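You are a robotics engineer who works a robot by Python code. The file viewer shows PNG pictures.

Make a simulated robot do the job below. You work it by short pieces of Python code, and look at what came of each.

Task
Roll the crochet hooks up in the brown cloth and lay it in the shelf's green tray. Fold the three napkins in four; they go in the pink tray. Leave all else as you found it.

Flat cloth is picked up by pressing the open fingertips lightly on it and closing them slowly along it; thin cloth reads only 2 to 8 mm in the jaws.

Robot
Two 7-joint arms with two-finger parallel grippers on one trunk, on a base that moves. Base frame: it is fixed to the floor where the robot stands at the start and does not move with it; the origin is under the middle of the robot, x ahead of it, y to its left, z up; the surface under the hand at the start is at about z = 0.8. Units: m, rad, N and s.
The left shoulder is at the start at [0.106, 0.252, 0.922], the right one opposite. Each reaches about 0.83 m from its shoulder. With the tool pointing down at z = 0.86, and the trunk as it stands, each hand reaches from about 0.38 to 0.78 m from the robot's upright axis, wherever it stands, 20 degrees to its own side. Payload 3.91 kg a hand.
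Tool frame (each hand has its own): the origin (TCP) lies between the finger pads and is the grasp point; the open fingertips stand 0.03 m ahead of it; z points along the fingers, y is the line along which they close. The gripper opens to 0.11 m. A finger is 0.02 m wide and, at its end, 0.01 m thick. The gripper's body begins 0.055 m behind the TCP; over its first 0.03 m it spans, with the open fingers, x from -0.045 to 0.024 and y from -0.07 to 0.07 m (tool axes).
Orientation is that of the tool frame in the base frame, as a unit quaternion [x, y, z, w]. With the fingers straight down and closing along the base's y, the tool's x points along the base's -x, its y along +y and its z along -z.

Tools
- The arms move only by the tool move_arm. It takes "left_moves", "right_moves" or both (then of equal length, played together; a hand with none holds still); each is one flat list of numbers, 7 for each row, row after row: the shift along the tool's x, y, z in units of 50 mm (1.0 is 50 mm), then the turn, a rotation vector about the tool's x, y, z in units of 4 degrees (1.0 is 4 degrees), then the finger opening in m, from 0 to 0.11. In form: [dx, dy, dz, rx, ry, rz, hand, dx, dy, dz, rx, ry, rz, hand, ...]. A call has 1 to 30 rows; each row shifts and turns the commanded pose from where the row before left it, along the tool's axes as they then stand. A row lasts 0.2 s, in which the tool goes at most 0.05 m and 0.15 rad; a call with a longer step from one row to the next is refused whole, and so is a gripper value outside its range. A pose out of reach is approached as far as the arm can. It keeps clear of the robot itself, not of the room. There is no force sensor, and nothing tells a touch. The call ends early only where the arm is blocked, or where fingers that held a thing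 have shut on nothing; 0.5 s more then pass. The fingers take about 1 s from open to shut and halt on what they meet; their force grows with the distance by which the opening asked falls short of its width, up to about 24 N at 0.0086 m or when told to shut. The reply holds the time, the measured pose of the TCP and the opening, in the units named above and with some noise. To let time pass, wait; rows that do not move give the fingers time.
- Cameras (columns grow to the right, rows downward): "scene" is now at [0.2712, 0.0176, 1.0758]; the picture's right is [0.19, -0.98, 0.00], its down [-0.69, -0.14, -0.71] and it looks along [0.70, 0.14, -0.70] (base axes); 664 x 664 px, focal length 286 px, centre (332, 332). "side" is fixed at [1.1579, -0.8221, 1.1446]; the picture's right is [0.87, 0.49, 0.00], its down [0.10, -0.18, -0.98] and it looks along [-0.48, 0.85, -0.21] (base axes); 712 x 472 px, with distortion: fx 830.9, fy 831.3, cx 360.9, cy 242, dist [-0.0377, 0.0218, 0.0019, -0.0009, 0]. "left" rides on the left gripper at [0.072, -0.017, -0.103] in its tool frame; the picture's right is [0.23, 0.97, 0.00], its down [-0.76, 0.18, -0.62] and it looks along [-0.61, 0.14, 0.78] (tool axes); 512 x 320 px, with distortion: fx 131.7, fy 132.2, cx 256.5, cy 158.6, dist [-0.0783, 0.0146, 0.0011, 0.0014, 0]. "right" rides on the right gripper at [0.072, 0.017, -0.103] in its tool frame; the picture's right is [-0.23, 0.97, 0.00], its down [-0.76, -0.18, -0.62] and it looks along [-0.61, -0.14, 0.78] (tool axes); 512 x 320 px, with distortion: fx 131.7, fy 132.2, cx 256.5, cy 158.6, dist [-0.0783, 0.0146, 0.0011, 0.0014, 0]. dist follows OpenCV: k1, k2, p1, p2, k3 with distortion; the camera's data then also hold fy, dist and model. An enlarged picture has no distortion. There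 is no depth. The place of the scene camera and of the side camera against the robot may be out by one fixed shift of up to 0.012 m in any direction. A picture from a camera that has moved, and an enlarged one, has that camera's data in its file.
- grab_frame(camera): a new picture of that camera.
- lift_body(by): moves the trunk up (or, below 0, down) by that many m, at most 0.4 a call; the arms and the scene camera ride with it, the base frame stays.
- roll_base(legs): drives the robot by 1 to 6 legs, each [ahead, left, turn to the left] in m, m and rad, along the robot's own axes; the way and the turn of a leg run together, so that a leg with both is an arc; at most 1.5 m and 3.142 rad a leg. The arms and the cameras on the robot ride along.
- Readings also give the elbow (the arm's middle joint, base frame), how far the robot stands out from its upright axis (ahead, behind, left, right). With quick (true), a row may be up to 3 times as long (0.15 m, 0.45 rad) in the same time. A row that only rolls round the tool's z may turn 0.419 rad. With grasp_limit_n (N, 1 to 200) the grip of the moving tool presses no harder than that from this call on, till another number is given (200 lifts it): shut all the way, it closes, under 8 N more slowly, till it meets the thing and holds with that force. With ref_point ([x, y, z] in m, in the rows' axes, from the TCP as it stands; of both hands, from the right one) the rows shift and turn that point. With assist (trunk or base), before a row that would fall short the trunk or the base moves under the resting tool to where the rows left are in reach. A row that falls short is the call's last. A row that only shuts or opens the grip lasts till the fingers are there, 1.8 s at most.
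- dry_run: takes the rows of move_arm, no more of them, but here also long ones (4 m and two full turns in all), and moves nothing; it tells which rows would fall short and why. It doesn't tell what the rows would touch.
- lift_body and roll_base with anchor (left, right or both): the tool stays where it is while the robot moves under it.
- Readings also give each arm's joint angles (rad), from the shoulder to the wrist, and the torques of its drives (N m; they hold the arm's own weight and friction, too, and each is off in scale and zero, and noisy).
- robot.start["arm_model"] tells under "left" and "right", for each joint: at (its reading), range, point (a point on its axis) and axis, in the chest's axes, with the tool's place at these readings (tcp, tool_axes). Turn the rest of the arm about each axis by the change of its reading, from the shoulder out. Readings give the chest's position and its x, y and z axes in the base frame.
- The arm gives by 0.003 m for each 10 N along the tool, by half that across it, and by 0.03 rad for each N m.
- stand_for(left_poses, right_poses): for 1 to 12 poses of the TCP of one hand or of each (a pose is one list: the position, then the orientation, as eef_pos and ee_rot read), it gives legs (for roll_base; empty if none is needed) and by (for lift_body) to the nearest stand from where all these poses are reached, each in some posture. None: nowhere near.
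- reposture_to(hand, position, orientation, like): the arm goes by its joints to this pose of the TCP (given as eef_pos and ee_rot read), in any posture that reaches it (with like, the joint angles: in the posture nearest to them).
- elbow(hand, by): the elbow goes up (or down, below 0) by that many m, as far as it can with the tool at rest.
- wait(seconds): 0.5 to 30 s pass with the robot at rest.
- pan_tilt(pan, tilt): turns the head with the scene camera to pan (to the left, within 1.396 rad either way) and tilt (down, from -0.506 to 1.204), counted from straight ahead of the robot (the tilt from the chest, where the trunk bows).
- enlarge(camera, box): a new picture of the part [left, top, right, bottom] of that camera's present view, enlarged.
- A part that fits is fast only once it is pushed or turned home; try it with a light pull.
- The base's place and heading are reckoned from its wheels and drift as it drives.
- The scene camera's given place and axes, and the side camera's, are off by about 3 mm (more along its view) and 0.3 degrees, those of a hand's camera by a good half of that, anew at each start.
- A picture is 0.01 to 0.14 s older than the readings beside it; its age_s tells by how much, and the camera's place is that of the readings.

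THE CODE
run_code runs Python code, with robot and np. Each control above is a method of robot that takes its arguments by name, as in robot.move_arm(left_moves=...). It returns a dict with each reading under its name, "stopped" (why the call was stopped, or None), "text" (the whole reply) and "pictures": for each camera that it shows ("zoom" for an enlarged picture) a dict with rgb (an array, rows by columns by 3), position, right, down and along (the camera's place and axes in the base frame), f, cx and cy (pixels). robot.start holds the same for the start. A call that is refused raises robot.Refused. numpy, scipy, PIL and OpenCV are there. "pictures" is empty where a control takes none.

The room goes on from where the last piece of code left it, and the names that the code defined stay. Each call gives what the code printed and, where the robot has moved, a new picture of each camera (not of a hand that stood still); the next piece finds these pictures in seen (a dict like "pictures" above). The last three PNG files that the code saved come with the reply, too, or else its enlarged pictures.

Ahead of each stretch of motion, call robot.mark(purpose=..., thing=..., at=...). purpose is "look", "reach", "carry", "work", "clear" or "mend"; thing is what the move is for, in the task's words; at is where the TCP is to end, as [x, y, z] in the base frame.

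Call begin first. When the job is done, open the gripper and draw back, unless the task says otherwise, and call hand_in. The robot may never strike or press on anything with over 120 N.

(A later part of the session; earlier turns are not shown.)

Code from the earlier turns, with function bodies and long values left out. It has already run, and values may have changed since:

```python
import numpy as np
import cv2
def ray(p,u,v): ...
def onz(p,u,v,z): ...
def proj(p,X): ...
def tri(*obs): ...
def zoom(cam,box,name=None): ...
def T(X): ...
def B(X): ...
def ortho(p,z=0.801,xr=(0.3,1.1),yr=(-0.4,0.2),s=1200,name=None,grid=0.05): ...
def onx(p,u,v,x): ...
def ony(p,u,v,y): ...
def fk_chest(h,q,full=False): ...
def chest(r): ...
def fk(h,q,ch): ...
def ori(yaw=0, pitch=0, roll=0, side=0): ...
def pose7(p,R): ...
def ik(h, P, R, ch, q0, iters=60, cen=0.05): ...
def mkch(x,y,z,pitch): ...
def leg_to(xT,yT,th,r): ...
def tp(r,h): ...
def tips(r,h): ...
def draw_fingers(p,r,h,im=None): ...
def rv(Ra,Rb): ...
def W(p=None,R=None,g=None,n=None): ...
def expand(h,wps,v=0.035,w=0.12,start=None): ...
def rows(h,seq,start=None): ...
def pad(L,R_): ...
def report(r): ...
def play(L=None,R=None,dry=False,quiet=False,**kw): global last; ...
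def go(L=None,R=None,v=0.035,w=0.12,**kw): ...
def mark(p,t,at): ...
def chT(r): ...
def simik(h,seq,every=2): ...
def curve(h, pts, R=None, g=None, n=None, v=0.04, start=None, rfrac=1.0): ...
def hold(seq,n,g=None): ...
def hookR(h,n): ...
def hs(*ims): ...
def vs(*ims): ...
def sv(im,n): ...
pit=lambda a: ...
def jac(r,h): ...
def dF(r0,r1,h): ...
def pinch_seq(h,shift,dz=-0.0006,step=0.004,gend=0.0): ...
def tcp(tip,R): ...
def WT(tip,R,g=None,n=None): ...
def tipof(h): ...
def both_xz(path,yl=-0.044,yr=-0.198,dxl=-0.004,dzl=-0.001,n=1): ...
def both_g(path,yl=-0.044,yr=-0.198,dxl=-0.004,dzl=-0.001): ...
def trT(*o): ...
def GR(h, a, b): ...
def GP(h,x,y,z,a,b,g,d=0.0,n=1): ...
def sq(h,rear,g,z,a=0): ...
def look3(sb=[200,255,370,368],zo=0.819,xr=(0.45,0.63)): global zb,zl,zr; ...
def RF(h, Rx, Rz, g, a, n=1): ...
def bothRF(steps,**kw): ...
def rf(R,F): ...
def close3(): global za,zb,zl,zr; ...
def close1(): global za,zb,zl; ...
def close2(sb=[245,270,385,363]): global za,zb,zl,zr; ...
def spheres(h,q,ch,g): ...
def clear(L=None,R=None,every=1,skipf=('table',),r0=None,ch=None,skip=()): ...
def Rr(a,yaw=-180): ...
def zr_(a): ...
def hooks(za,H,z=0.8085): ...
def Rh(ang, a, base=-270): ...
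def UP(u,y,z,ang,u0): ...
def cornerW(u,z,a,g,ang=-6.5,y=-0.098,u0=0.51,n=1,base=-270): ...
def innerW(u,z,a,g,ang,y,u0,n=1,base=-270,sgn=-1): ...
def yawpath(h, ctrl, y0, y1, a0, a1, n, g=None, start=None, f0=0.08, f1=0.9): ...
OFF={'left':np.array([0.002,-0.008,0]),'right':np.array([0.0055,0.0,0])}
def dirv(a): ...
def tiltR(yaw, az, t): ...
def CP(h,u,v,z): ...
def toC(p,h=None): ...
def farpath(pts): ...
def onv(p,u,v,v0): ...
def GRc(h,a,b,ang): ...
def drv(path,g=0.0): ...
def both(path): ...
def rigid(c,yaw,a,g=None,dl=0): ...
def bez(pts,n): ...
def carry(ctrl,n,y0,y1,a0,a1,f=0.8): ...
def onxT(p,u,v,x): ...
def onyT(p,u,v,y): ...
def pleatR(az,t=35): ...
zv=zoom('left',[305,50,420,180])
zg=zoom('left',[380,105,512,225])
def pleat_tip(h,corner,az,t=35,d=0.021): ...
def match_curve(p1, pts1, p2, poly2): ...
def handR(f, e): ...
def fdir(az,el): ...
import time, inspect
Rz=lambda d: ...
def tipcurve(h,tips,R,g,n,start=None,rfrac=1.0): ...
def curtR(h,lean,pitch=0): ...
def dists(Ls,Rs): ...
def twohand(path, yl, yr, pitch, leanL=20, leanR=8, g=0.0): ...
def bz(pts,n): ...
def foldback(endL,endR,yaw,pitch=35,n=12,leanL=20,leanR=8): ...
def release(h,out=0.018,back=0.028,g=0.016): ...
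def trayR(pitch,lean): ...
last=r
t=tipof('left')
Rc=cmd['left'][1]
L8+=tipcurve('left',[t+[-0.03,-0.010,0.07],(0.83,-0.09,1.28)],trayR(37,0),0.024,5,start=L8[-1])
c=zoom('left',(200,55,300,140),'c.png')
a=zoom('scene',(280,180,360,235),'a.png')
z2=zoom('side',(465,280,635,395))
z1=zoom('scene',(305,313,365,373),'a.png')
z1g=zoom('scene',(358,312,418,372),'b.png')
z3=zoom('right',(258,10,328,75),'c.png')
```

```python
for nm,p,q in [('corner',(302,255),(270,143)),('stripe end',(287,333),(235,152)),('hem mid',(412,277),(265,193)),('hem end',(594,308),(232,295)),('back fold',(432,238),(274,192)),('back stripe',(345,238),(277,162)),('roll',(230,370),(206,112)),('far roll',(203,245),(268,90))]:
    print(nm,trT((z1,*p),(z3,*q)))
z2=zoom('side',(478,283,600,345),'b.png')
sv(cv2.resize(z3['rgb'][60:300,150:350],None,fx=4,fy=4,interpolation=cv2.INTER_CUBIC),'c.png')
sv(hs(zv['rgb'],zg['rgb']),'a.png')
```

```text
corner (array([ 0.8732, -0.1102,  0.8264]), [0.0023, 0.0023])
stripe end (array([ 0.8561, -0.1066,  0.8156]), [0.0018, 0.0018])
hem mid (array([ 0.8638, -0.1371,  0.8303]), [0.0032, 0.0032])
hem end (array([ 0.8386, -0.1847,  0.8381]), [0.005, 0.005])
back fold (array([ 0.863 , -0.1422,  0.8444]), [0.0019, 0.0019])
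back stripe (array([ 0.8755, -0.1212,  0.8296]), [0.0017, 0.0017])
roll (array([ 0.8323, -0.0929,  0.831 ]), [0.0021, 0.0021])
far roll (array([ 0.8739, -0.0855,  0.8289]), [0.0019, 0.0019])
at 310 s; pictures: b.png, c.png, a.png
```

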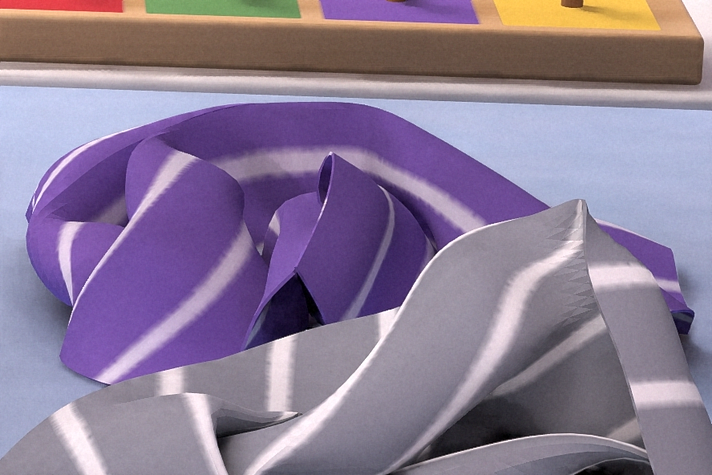

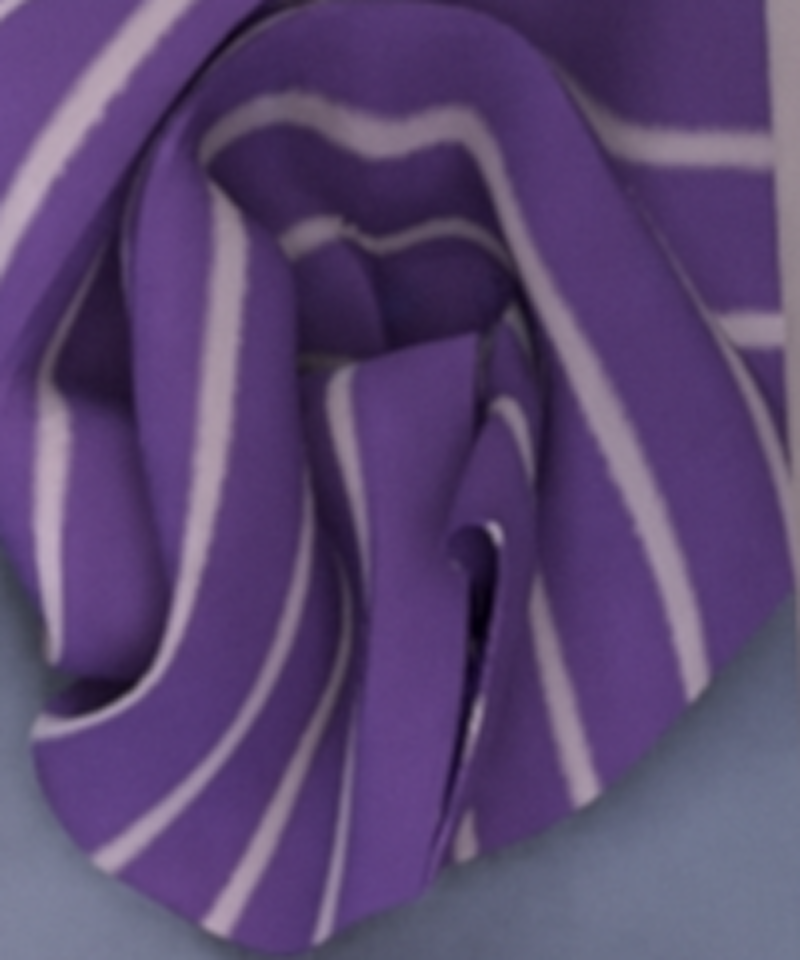

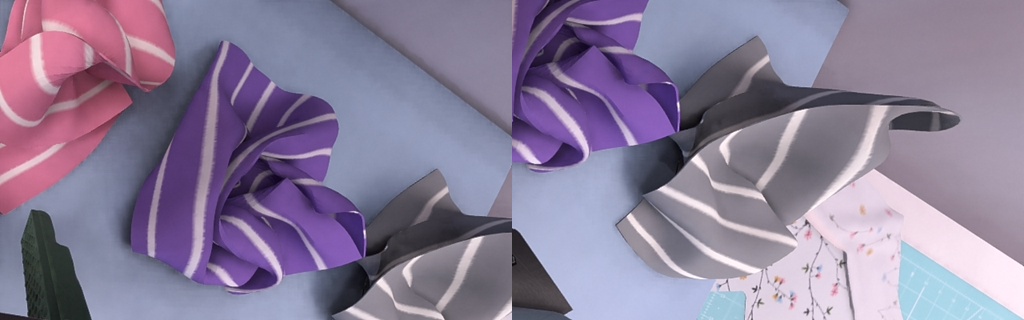

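```python
z2=zoom('side',(466,325,556,385),'b.png');z4=zoom('right',(265,70,330,120))
sv(vs(cv2.resize(z4['rgb'],None,fx=2,fy=2,interpolation=cv2.INTER_CUBIC),cv2.resize(zg['rgb'],None,fx=2,fy=2,interpolation=cv2.INTER_CUBIC)),'c.png')
```

```text
at 310 s; pictures: b.png, c.png
```

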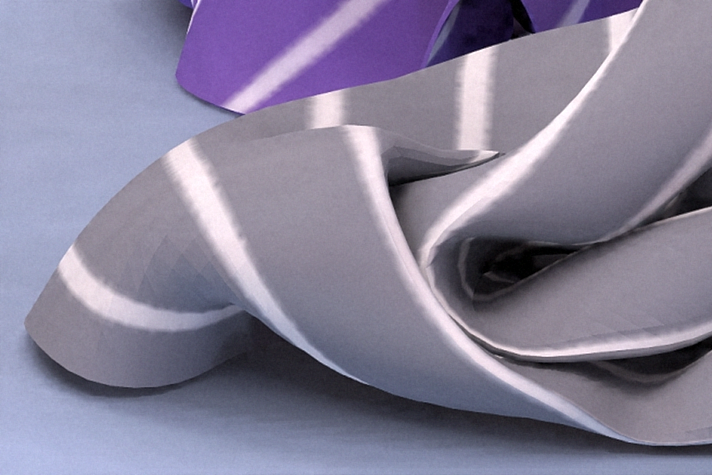

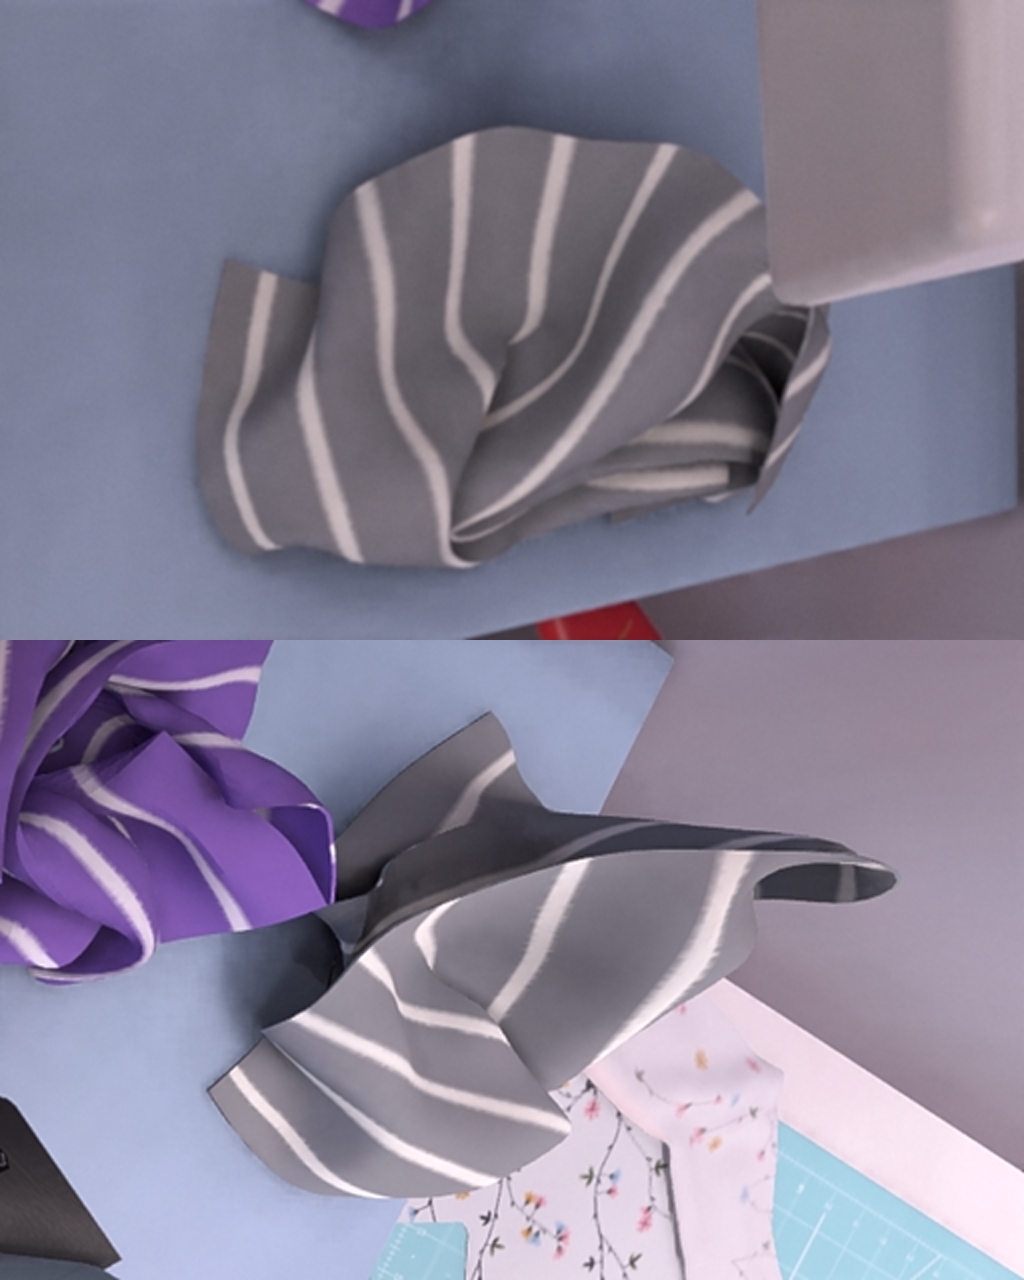

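```python
for nm,p,q,g in [('corner',(172,587),(227,259),(207,451)),('s1',(195,552),(269,273),(233,430)),('s3',(143,443),(364,186),(297,378)),('s4',(124,346),(463,137),(362,315)),('s5',(145,265),(565,136),None),('s6',(180,177),(668,145),None),('s7',(245,108),(752,196),None),('valley',(297,338),(513,342),None),('corner2',(485,153),(748,514),None)]:
    print(nm,trT((z1g,*p),(z4,q[0]/2,q[1]/2)), trT((z1g,*p),(zg,g[0]/2,g[1]/2)) if g else '')
print('stripe1');match_curve(z1g,[(195,552),(260,577),(330,593),(390,597),(450,587),(474,577)],z2,[(68,252),(72,280),(100,305),(150,320),(200,320),(235,310)])
print('stripe2');match_curve(z1g,[(300,505),(370,500),(440,492),(502,486)],z2,[(180,145),(190,180),(225,235),(260,295),(290,335)])
print('stripe3');match_curve(z1g,[(400,412),(440,395),(480,393),(502,403)],z2,[(362,127),(372,180),(385,235),(420,300),(470,360)])
print('hemA');match_curve(z1g,[(240,615),(310,635),(380,643),(440,634),(470,620)],z2,[(26,325),(40,348),(80,378),(130,388),(180,383),(220,362)])
```

```text
corner (array([ 0.8005, -0.2221,  0.7897]), [0.0018, 0.0018]) (array([ 0.7889, -0.2208,  0.8067]), [0.0016, 0.0016])
s1 (array([ 0.8096, -0.228 ,  0.7923]), [0.0023, 0.0023]) (array([ 0.7994, -0.2273,  0.8065]), [0.0016, 0.0016])
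s3 (array([ 0.8304, -0.2155,  0.8091]), [0.002, 0.002]) (array([ 0.8179, -0.2143,  0.8246]), [0.0011, 0.0011])
s4 (array([ 0.8508, -0.2115,  0.8216]), [0.0018, 0.0018]) (array([ 0.8391, -0.2104,  0.8348]), [0.0007, 0.0007])
s5 (array([ 0.8713, -0.2174,  0.8296]), [0.0024, 0.0024]) 
s6 (array([ 0.8872, -0.2261,  0.8449]), [0.0023, 0.0023]) 
s7 (array([ 0.8974, -0.2418,  0.859 ]), [0.0022, 0.0022]) 
valley (array([ 0.8646, -0.2574,  0.8087]), [0.0023, 0.0023]) 
corner2 (array([ 0.9185, -0.3114,  0.8201]), [0.0026, 0.0026]) 
stripe1
(195, 552) [235. 310.] [ 0.8061 -0.2293  0.793 ] [0.0008, 0.0008]
(260, 577) [186. 320.] [ 0.7976 -0.2438  0.7959] [0.0, 0.0]
(330, 593) [128. 313.] [ 0.7887 -0.2588  0.8021] [0.0, 0.0]
(390, 597) [ 70. 263.] [ 0.7798 -0.2701  0.8136] [0.0, 0.0]
(450, 587) [ 70. 267.] [ 0.7797 -0.2834  0.8178] [0.0, 0.0]
(474, 577) [105. 307.] [ 0.7849 -0.2904  0.8145] [0.0, 0.0]
stripe2
(300, 505) [180. 145.] [ 0.7964 -0.2493  0.8259] [0.0008, 0.0008]
(370, 500) [180. 145.] [ 0.7954 -0.2648  0.8307] [0.0, 0.0]
(440, 492) [185. 164.] [ 0.7958 -0.2808  0.8333] [0.0, 0.0]
(502, 486) [225. 236.] [ 0.8013 -0.2971  0.8284] [0.0, 0.0]
stripe3
(400, 412) [375. 193.] [ 0.8232 -0.276   0.8285] [0.0, 0.0]
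(440, 395) [366. 149.] [ 0.8213 -0.2838  0.8377] [0.0, 0.0]
(480, 393) [369. 165.] [ 0.8212 -0.2931  0.8385] [0.0, 0.0]
(502, 403) [382. 222.] [ 0.823  -0.2998  0.8325] [0.0, 0.0]
hemA
(240, 615) [162. 385.] [ 0.7946 -0.2401  0.784 ] [0.0, 0.0]
(310, 635) [100. 382.] [ 0.785  -0.2553  0.7897] [0.0, 0.0]
(380, 643) [ 41. 349.] [ 0.776  -0.2694  0.7998] [0.0, 0.0]
(440, 634) [ 26. 325.] [ 0.7735 -0.2818  0.8079] [0.0002, 0.0002]
(470, 620) [ 60. 363.] [ 0.7788 -0.2902  0.8055] [0.0, 0.0]
at 310 s; pictures: none, as the robot has not moved
```

```python
def fing_overlay(p,h,off=(0,0,0),im=None,col=(0,255,0)):
    P,R=tp(last,h);g=last[h+'_grip_width'];im=p['rgb'].copy() if im is None else im
    for s in(1,-1):
        for z in(0.03,0.008):
            pts=[P-np.array(off)+R@[x,s*(g/2+y),z] for x,y in((-0.009,0),(0.009,0),(0.009,0.0095),(-0.009,0.0095))]
            uv=proj(p,np.array([B(q) for q in pts]));cv2.polylines(im,[np.round(uv*8).astype(np.int32)],True,col,1,cv2.LINE_AA,3)
    return im
s1_=zoom('scene',(430,295,500,365));s2_=zoom('side',(325,95,410,165));s3_=zoom('scene',(285,115,345,175))
sv(vs(hs(fing_overlay(s1_,'right',OFF['right']),fing_overlay(s3_,'left',OFF['left'])),fing_overlay(s2_,'right',OFF['right'])),'a.png')
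```

```text
at 310 s; pictures: a.png
```

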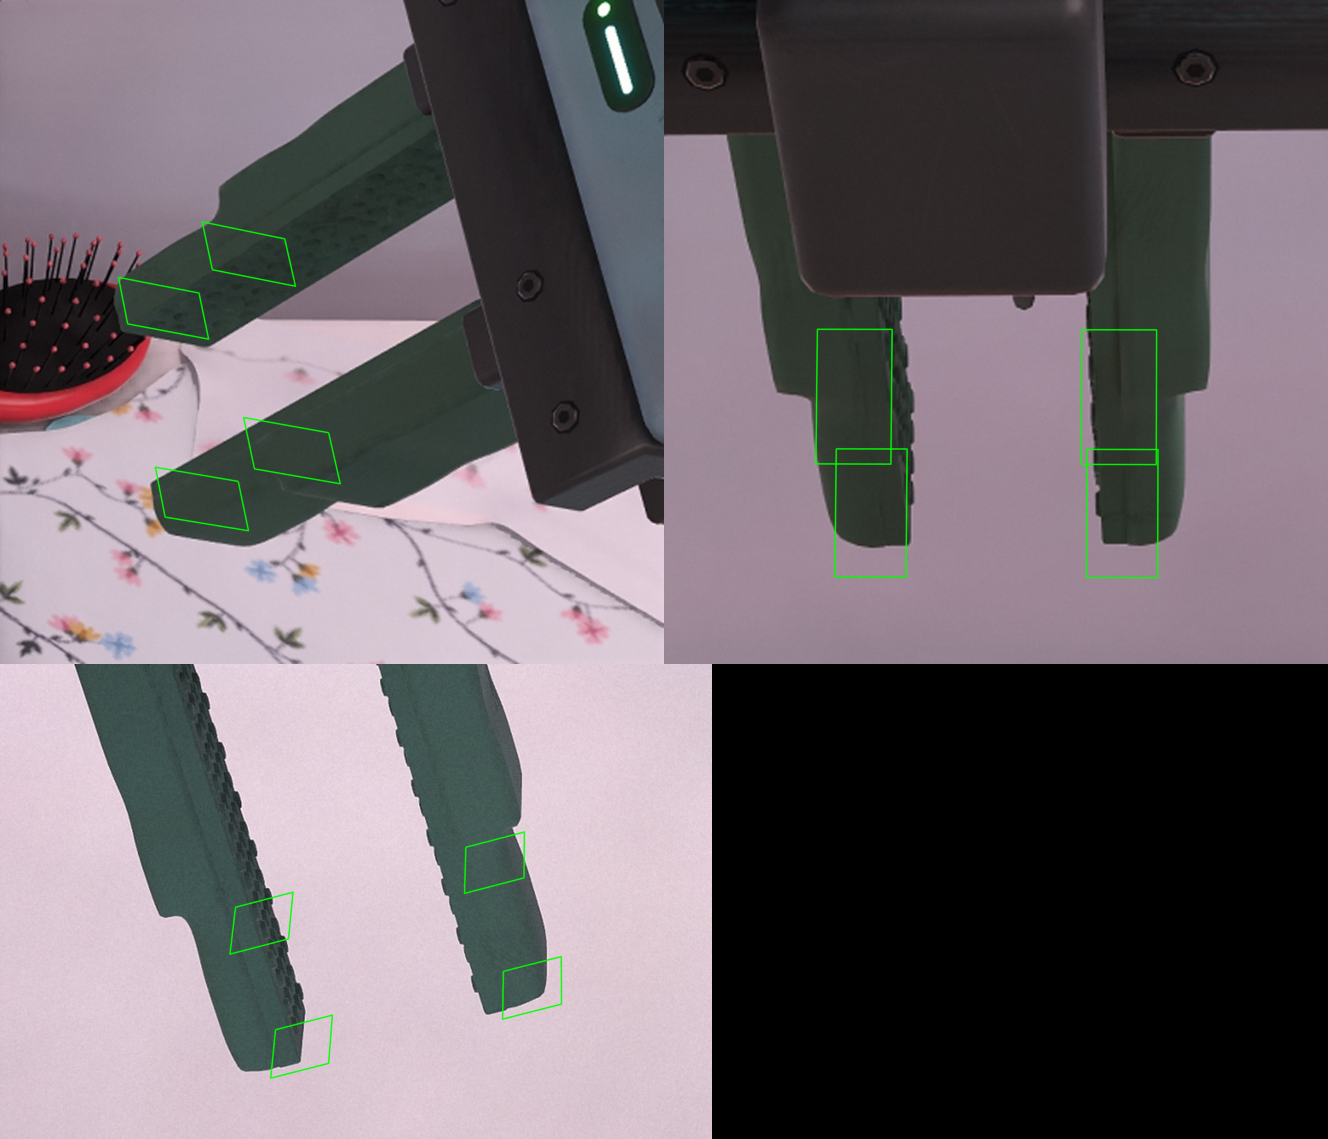

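```python
OFF={'left':np.array([0.006,-0.003,0.0]),'right':np.array([0.0065,0.0,0.001])}
FIX={'side':np.array([0.003,0,0.0]),'scene':np.zeros(3),'left':-OFF['left'],'right':-OFF['right']}
def fixp(p,cam):
    q=dict(p);q['position']=np.array(p['position'],float)+B(FIX[cam]);return q
def zf(cam,box,name=None): return fixp(zoom(cam,box,name),cam)
z2f=fixp(z2,'side');z4f=fixp(z4,'right')
for nm,p,q in [('corner',(172,587),(227,259)),('s1',(195,552),(269,273)),('s3',(143,443),(364,186)),('s4',(124,346),(463,137)),('s5',(145,265),(565,136)),('valley',(297,338),(513,342)),('corner2',(485,153),(748,514))]:
    print(nm,trT((z1g,*p),(z4f,q[0]/2,q[1]/2)),T(onz(z1g,*p,0.802)))
print('stripe1');_=match_curve(z1g,[(330,593),(390,597),(450,587),(474,577)],z2f,[(68,252),(72,280),(100,305),(150,320),(200,320),(235,310)])
print('stripe2');_=match_curve(z1g,[(300,505),(370,500),(440,492),(502,486)],z2f,[(180,145),(190,180),(225,235),(260,295),(290,335)])
print('stripe3');_=match_curve(z1g,[(440,395),(480,393),(502,403)],z2f,[(362,127),(372,180),(385,235),(420,300),(470,360)])
```

```text
corner (array([ 0.7923, -0.222 ,  0.7985]), [0.0005, 0.0005]) [ 0.7904 -0.2211  0.802 ]
s1 (array([ 0.8012, -0.2278,  0.8011]), [0.0001, 0.0001]) [ 0.8007 -0.2276  0.802 ]
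s3 (array([ 0.822 , -0.2155,  0.817 ]), [0.0004, 0.0004]) [ 0.8338 -0.2178  0.802 ]
s4 (array([ 0.8424, -0.2116,  0.8288]), [0.0007, 0.0007]) [ 0.8649 -0.2156  0.802 ]
s5 (array([ 0.8628, -0.2173,  0.8362]), [0.0001, 0.0001]) [ 0.8922 -0.2233  0.802 ]
valley (array([ 0.8552, -0.2566,  0.8173]), [0.0001, 0.0001]) [ 0.8677 -0.2601  0.802 ]
corner2 (array([ 0.9074, -0.3094,  0.8293]), [0.0002, 0.0002]) [ 0.9323 -0.3184  0.802 ]
stripe1
(330, 593) [104. 306.] [ 0.7882 -0.2586  0.8029] [0.0, 0.0]
(390, 597) [ 72. 278.] [ 0.7825 -0.2707  0.811 ] [0.0008, 0.0008]
(450, 587) [ 72. 278.] [ 0.7822 -0.284   0.8158] [0.0009, 0.0009]
(474, 577) [ 72. 280.] [ 0.7829 -0.2895  0.8178] [0.0002, 0.0002]
stripe2
(300, 505) [185. 164.] [ 0.7996 -0.25    0.8228] [0.0, 0.0]
(370, 500) [254. 284.] [ 0.8096 -0.2697  0.8114] [0.0, 0.0]
(440, 492) [249. 277.] [ 0.8079 -0.2851  0.8178] [0.0005, 0.0005]
(502, 486) [252. 282.] [ 0.8074 -0.2991  0.8218] [0.001, 0.001]
stripe3
(440, 395) [374. 189.] [ 0.8255 -0.2853  0.8323] [0.0, 0.0]
(480, 393) [379. 208.] [ 0.8257 -0.2949  0.8328] [0.0, 0.0]
(502, 403) [414. 290.] [ 0.8304 -0.3026  0.8234] [0.0003, 0.0003]
at 310 s; pictures: none, as the robot has not moved
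```

```python
RPg=pleatR(10,42)
gg=np.array([0.812,-0.277,0.813])+OFF['right']
n=16
Rs=tipcurve('right',[(0.64,-0.31,0.98),gg-0.13*RPg[:,2],gg-0.045*RPg[:,2]],RPg,0.052,n,rfrac=0.85)
LG=handR(fdir(-80,-8),dirv(190))
Ls=tipcurve('left',[(0.66,-0.04,1.30),(0.60,0.02,1.2),(0.62,0.01,1.02)],LG,0.045,n)
clear(Ls,Rs);play(Ls,Rs,dry=True)
print([max(np.linalg.norm(rv(S[i][1],S[i+1][1])) for i in range(n-1)) for S in (Ls,Rs)],[max(np.linalg.norm(S[i][0]-S[i+1][0]) for i in range(n-1)) for S in (Ls,Rs)])
```

```text
left row 8 unreach 0.004
left row 9 unreach 0.003
{('right', 'shelf'): (np.float64(0.021), 7, 'cam')} jointmargin {'left': np.float64(0.0), 'right': np.float64(0.04)}
16 rows: left hand would fall short: row 9 (row 9: joint 4 at its end (1 is at the shoulder); short by 0.009 m and 0.035 rad; another posture of the arm reaches the last pose; with assist the robot looks for a place from which the rows are in reach)
[np.float64(0.11737042064983315), np.float64(0.12378444628589623)] [np.float64(0.0331970614377171), np.float64(0.019216776923496135)]
at 310 s; pictures: scene, side
```

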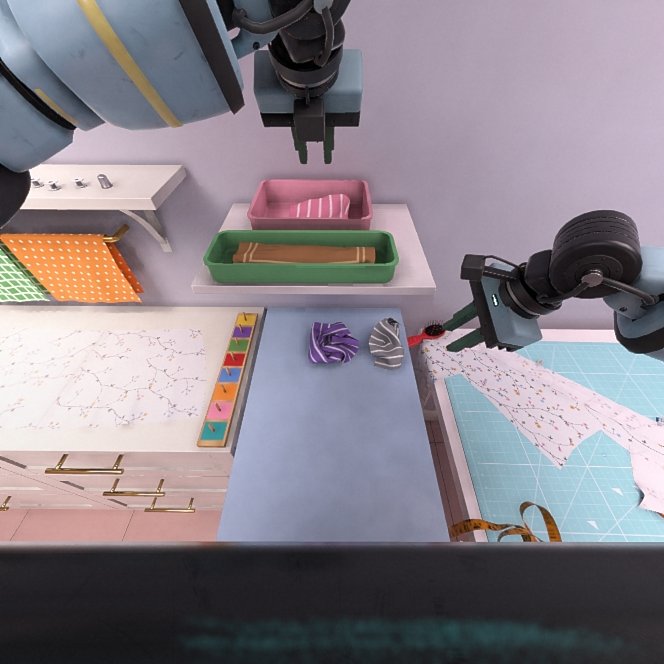

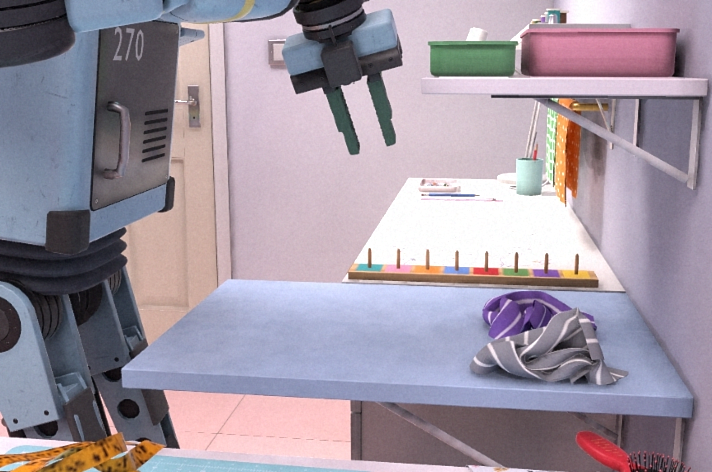

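```python
Rs=tipcurve('right',[(0.64,-0.32,0.93),gg-0.16*RPg[:,2],gg-0.045*RPg[:,2]],RPg,0.052,n,rfrac=1.0)
Ls=tipcurve('left',[(0.66,-0.08,1.30),(0.62,-0.05,1.2),(0.63,-0.01,1.02)],LG,0.045,n,rfrac=0.9)
clear(Ls,Rs);play(Ls,Rs,dry=True)
```

```text
{('left', 'shelf'): (np.float64(0.037), 12, 'body'), ('right', 'shelf'): (np.float64(0.028), 8, 'cam')} jointmargin {'left': np.float64(0.05), 'right': np.float64(0.04)}
16 rows: every row is in reach
at 310 s; pictures: scene, side
```

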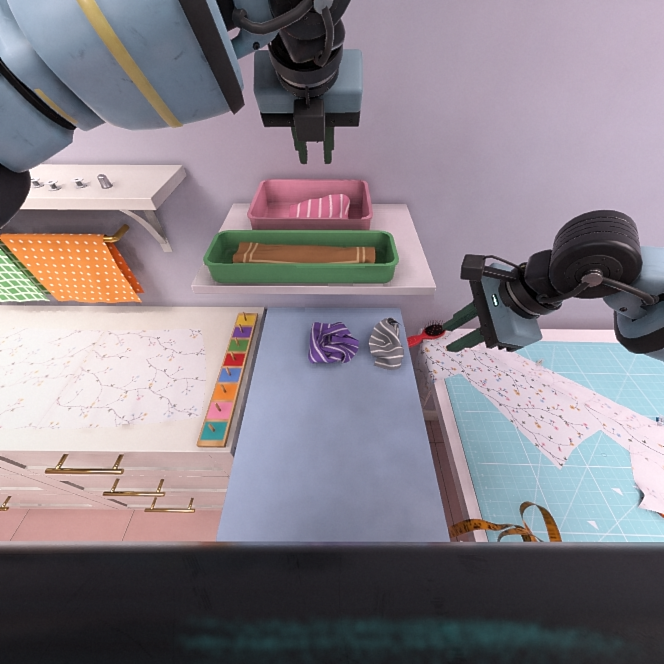

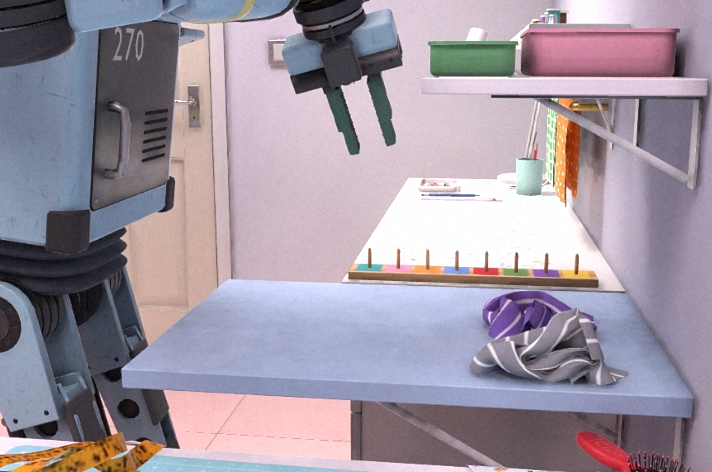

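```python
mark('reach','grey napkin',tcp(gg,RPg))
r=play(Ls,Rs)
e=zf('right',(150,10,370,180),'a.png');b=zf('side',(430,270,640,410),'b.png')
```

```text
l P [0.6243 0.0199 1.0246] err [-0.6  0.7  0.4] rot0.3 g 0.044 q [ 0.66  1.04 -0.98  2.   -0.63  0.55 -1.59] elb [0.37 0.41 1.11]
r P [ 0.771  -0.2859  0.8693] err [ 2.  -0.2 -0.4] rot0.6 g 0.0504 q [ 0.72  0.62 -1.02  1.73 -2.85  1.04  0.86] elb [ 0.44 -0.54  1.03]
at 314 s; pictures: scene, right, left, side, a.png, b.png
```

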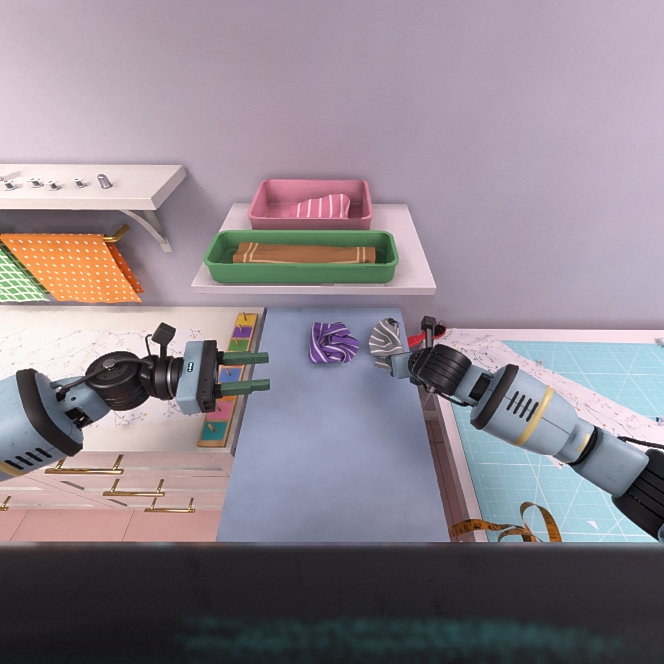

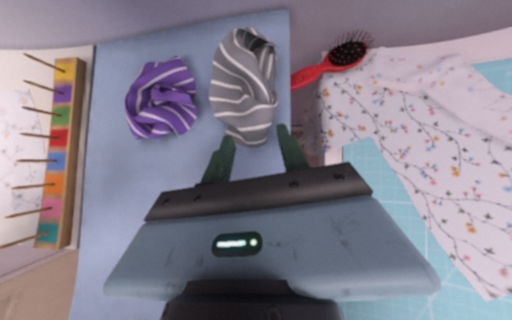

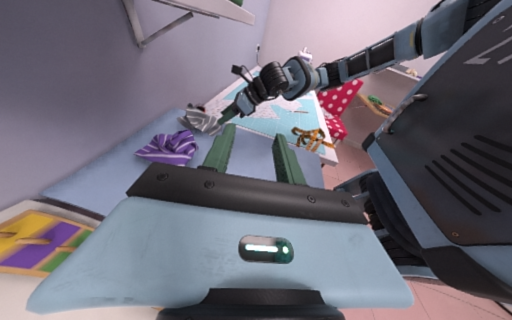

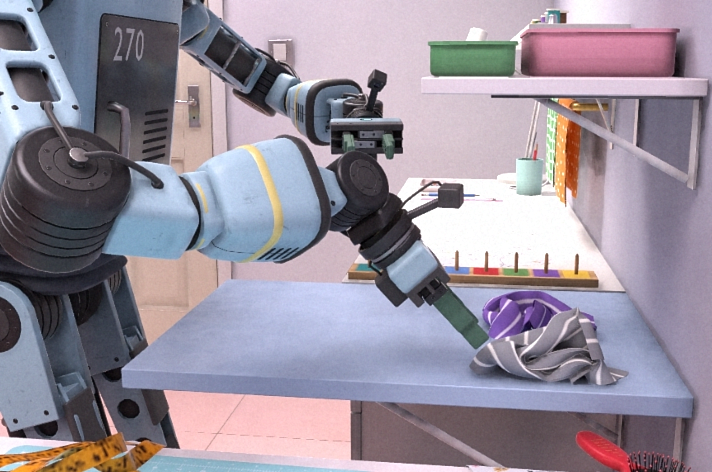

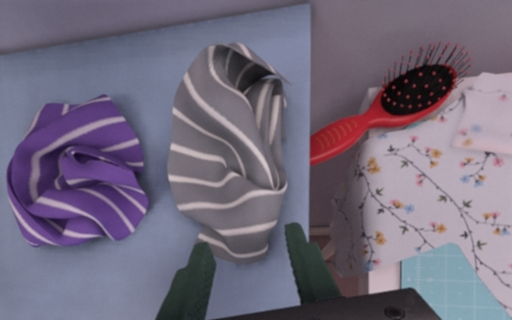

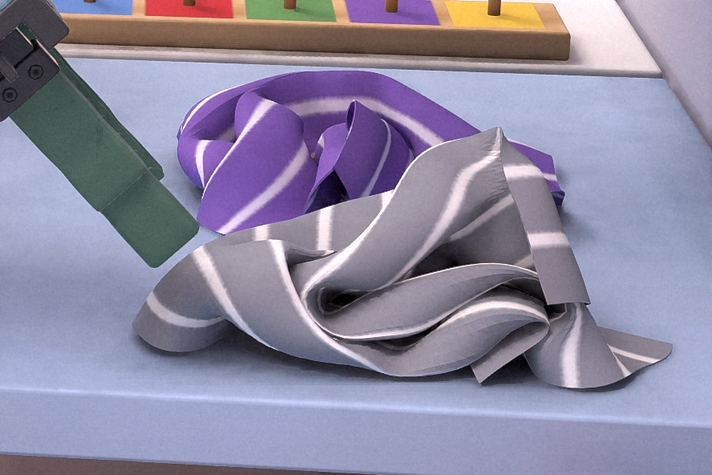

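```python
gg2=gg+[-0.002,-0.001,0]
Rs=tipcurve('right',[gg2+[-0.006,-0.001,0.025],gg2],RPg,0.052,4)
Rs+=[(Rs[-1][0],RPg,0.0)]
r=play(None,Rs)
e=zf('right',(150,10,370,180),'a.png');b=zf('side',(430,270,640,410),'b.png')
```

```text
l P [0.624  0.0197 1.0246] err [-0.9  0.5  0.4] rot0.1 g 0.044 q [ 0.66  1.04 -0.99  2.   -0.63  0.55 -1.59] elb [0.37 0.41 1.11]
r P [ 0.7977 -0.281   0.8364] err [0.9 0.5 0.1] rot0.6 g 0.0025 q [ 0.75  0.54 -1.06  1.54 -2.86  0.92  0.84] elb [ 0.45 -0.51  1.03]
at 318 s; pictures: scene, right, side, a.png, b.png
```

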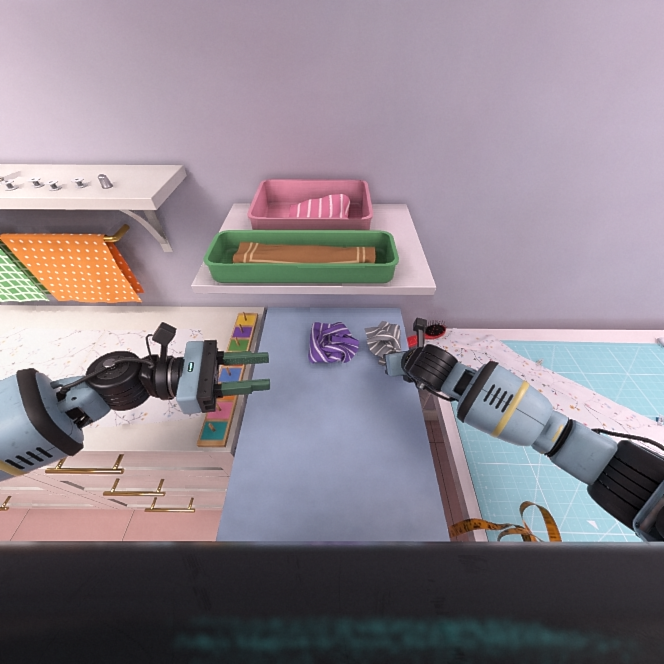

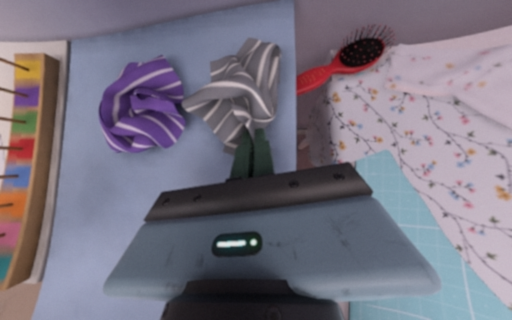

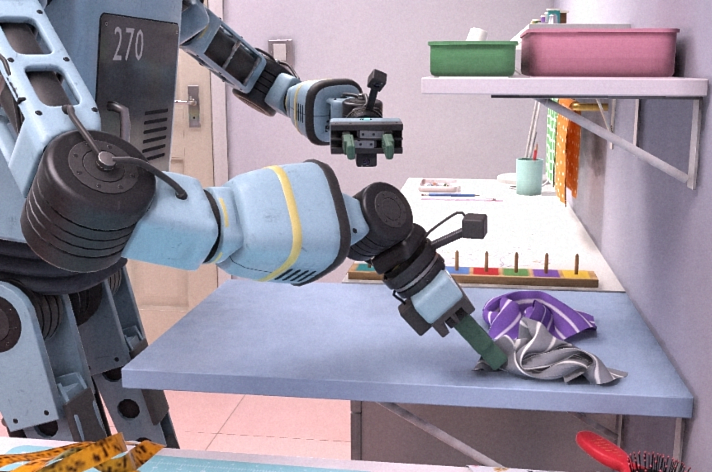

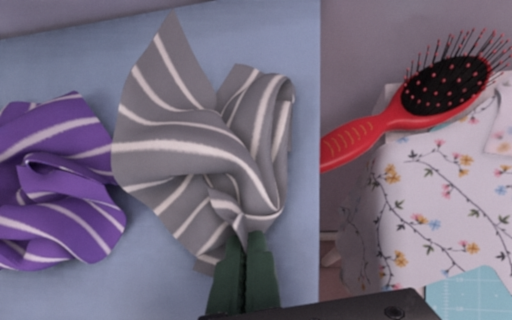

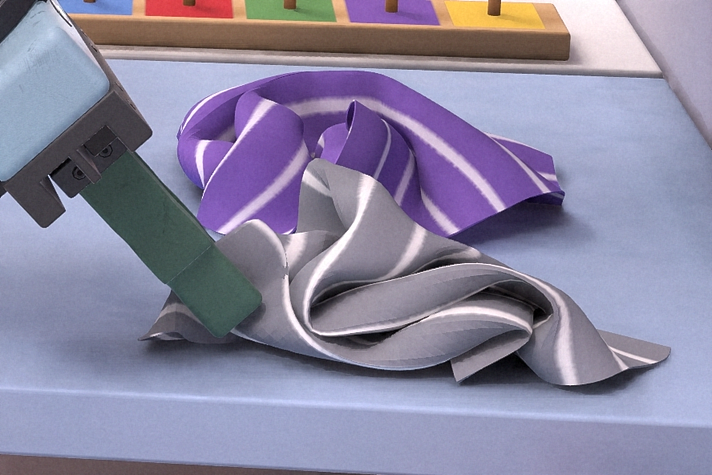

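```python
RH=pleatR(45,28)
Rs=tipcurve('right',[(0.74,-0.275,0.88),(0.60,-0.25,0.88),(0.60,-0.19,1.10),(0.615,-0.165,1.25)],RH,0.0,20)
clear(None,Rs);play(None,Rs,dry=True)
```

```text
{} jointmargin {'right': np.float64(0.02)}
20 rows: every row is in reach
at 318 s; pictures: scene, side
```

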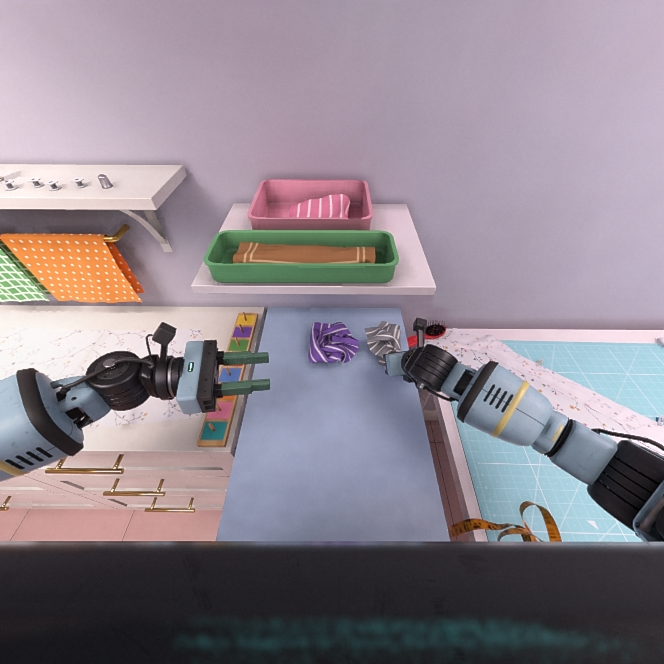

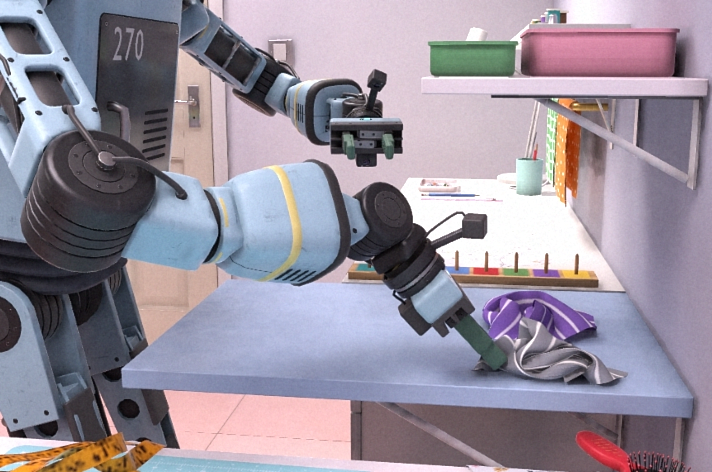

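```python
mark('carry','grey napkin',Rs[-1][0])
r=play(None,Rs)
time.sleep(2.0)
a=zf('scene',(260,220,480,440),'a.png');b=zf('side',(230,0,470,260),'b.png');c=zf('left',(170,0,370,170),'c.png')
```

```text
l P [0.624  0.0195 1.0241] err [-0.8  0.3 -0.1] rot0.1 g 0.044 q [ 0.66  1.04 -0.99  2.   -0.63  0.55 -1.59] elb [0.37 0.41 1.11]
r P [ 0.6056 -0.1765  1.2757] err [ 0.5 -1.5 -0.8] rot0.6 g 0.0025 q [ 1.76  0.53 -1.    2.14 -1.55  1.72  0.82] elb [ 0.56 -0.51  1.3 ]
at 323 s; pictures: scene, right, side, a.png, b.png, c.png
```

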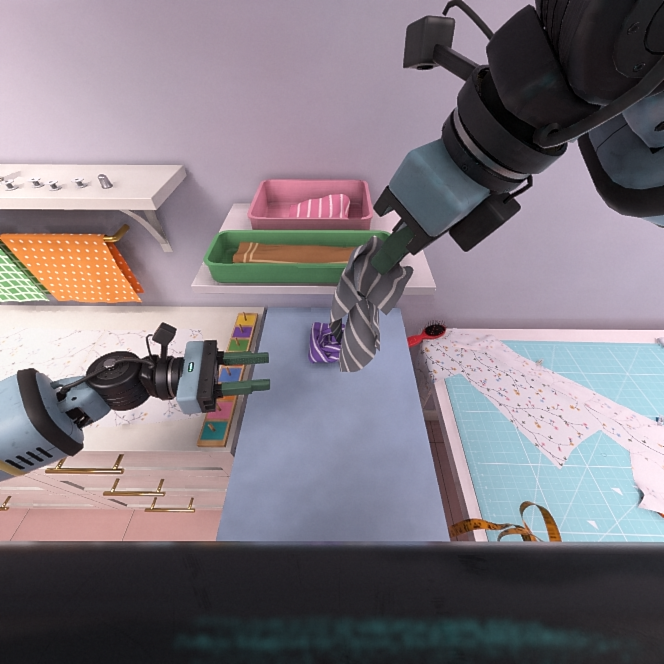

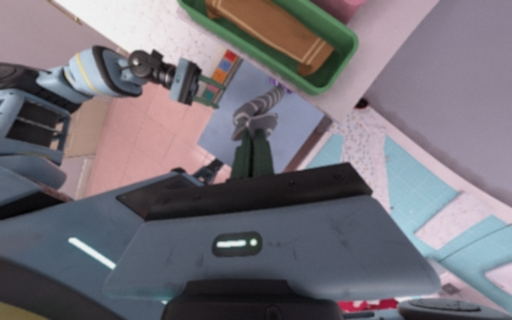

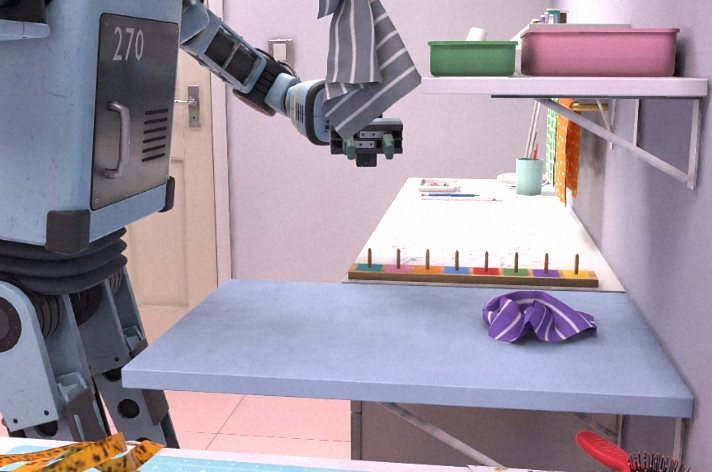

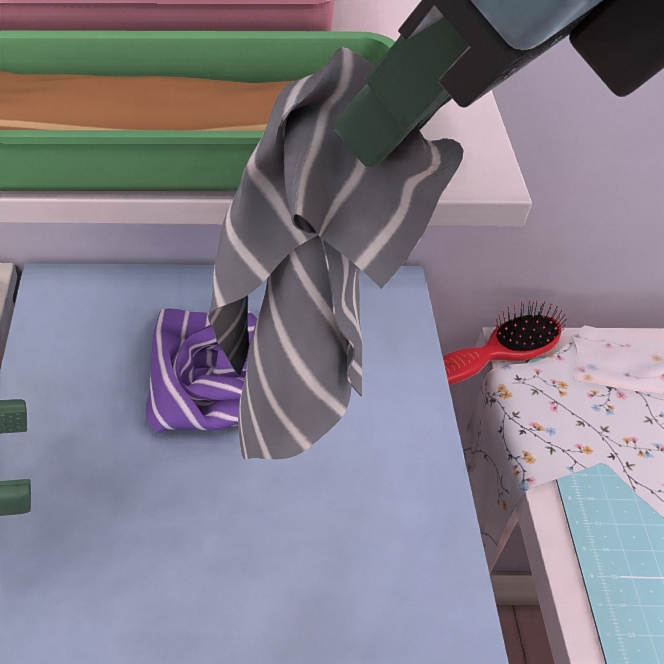

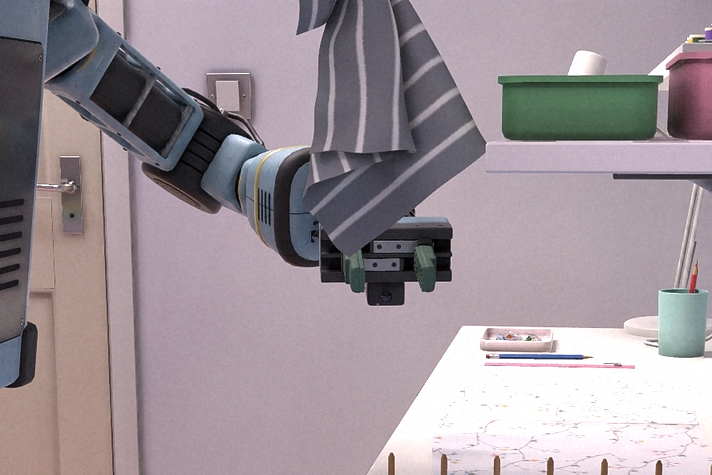

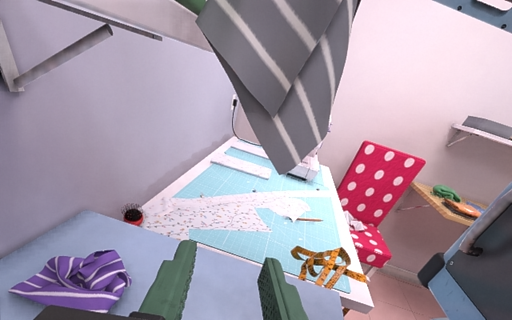

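```python
a=zf('scene',(315,270,425,380),'a.png');b=zf('side',(300,0,440,145),'b.png');c=zf('left',(225,0,345,105));e=zf('right',(215,70,305,150))
sv(vs(cv2.resize(c['rgb'],None,fx=2,fy=2,interpolation=cv2.INTER_CUBIC),cv2.resize(e['rgb'],None,fx=2,fy=2,interpolation=cv2.INTER_CUBIC)),'c.png')
```

```text
at 323 s; pictures: a.png, b.png, c.png
```

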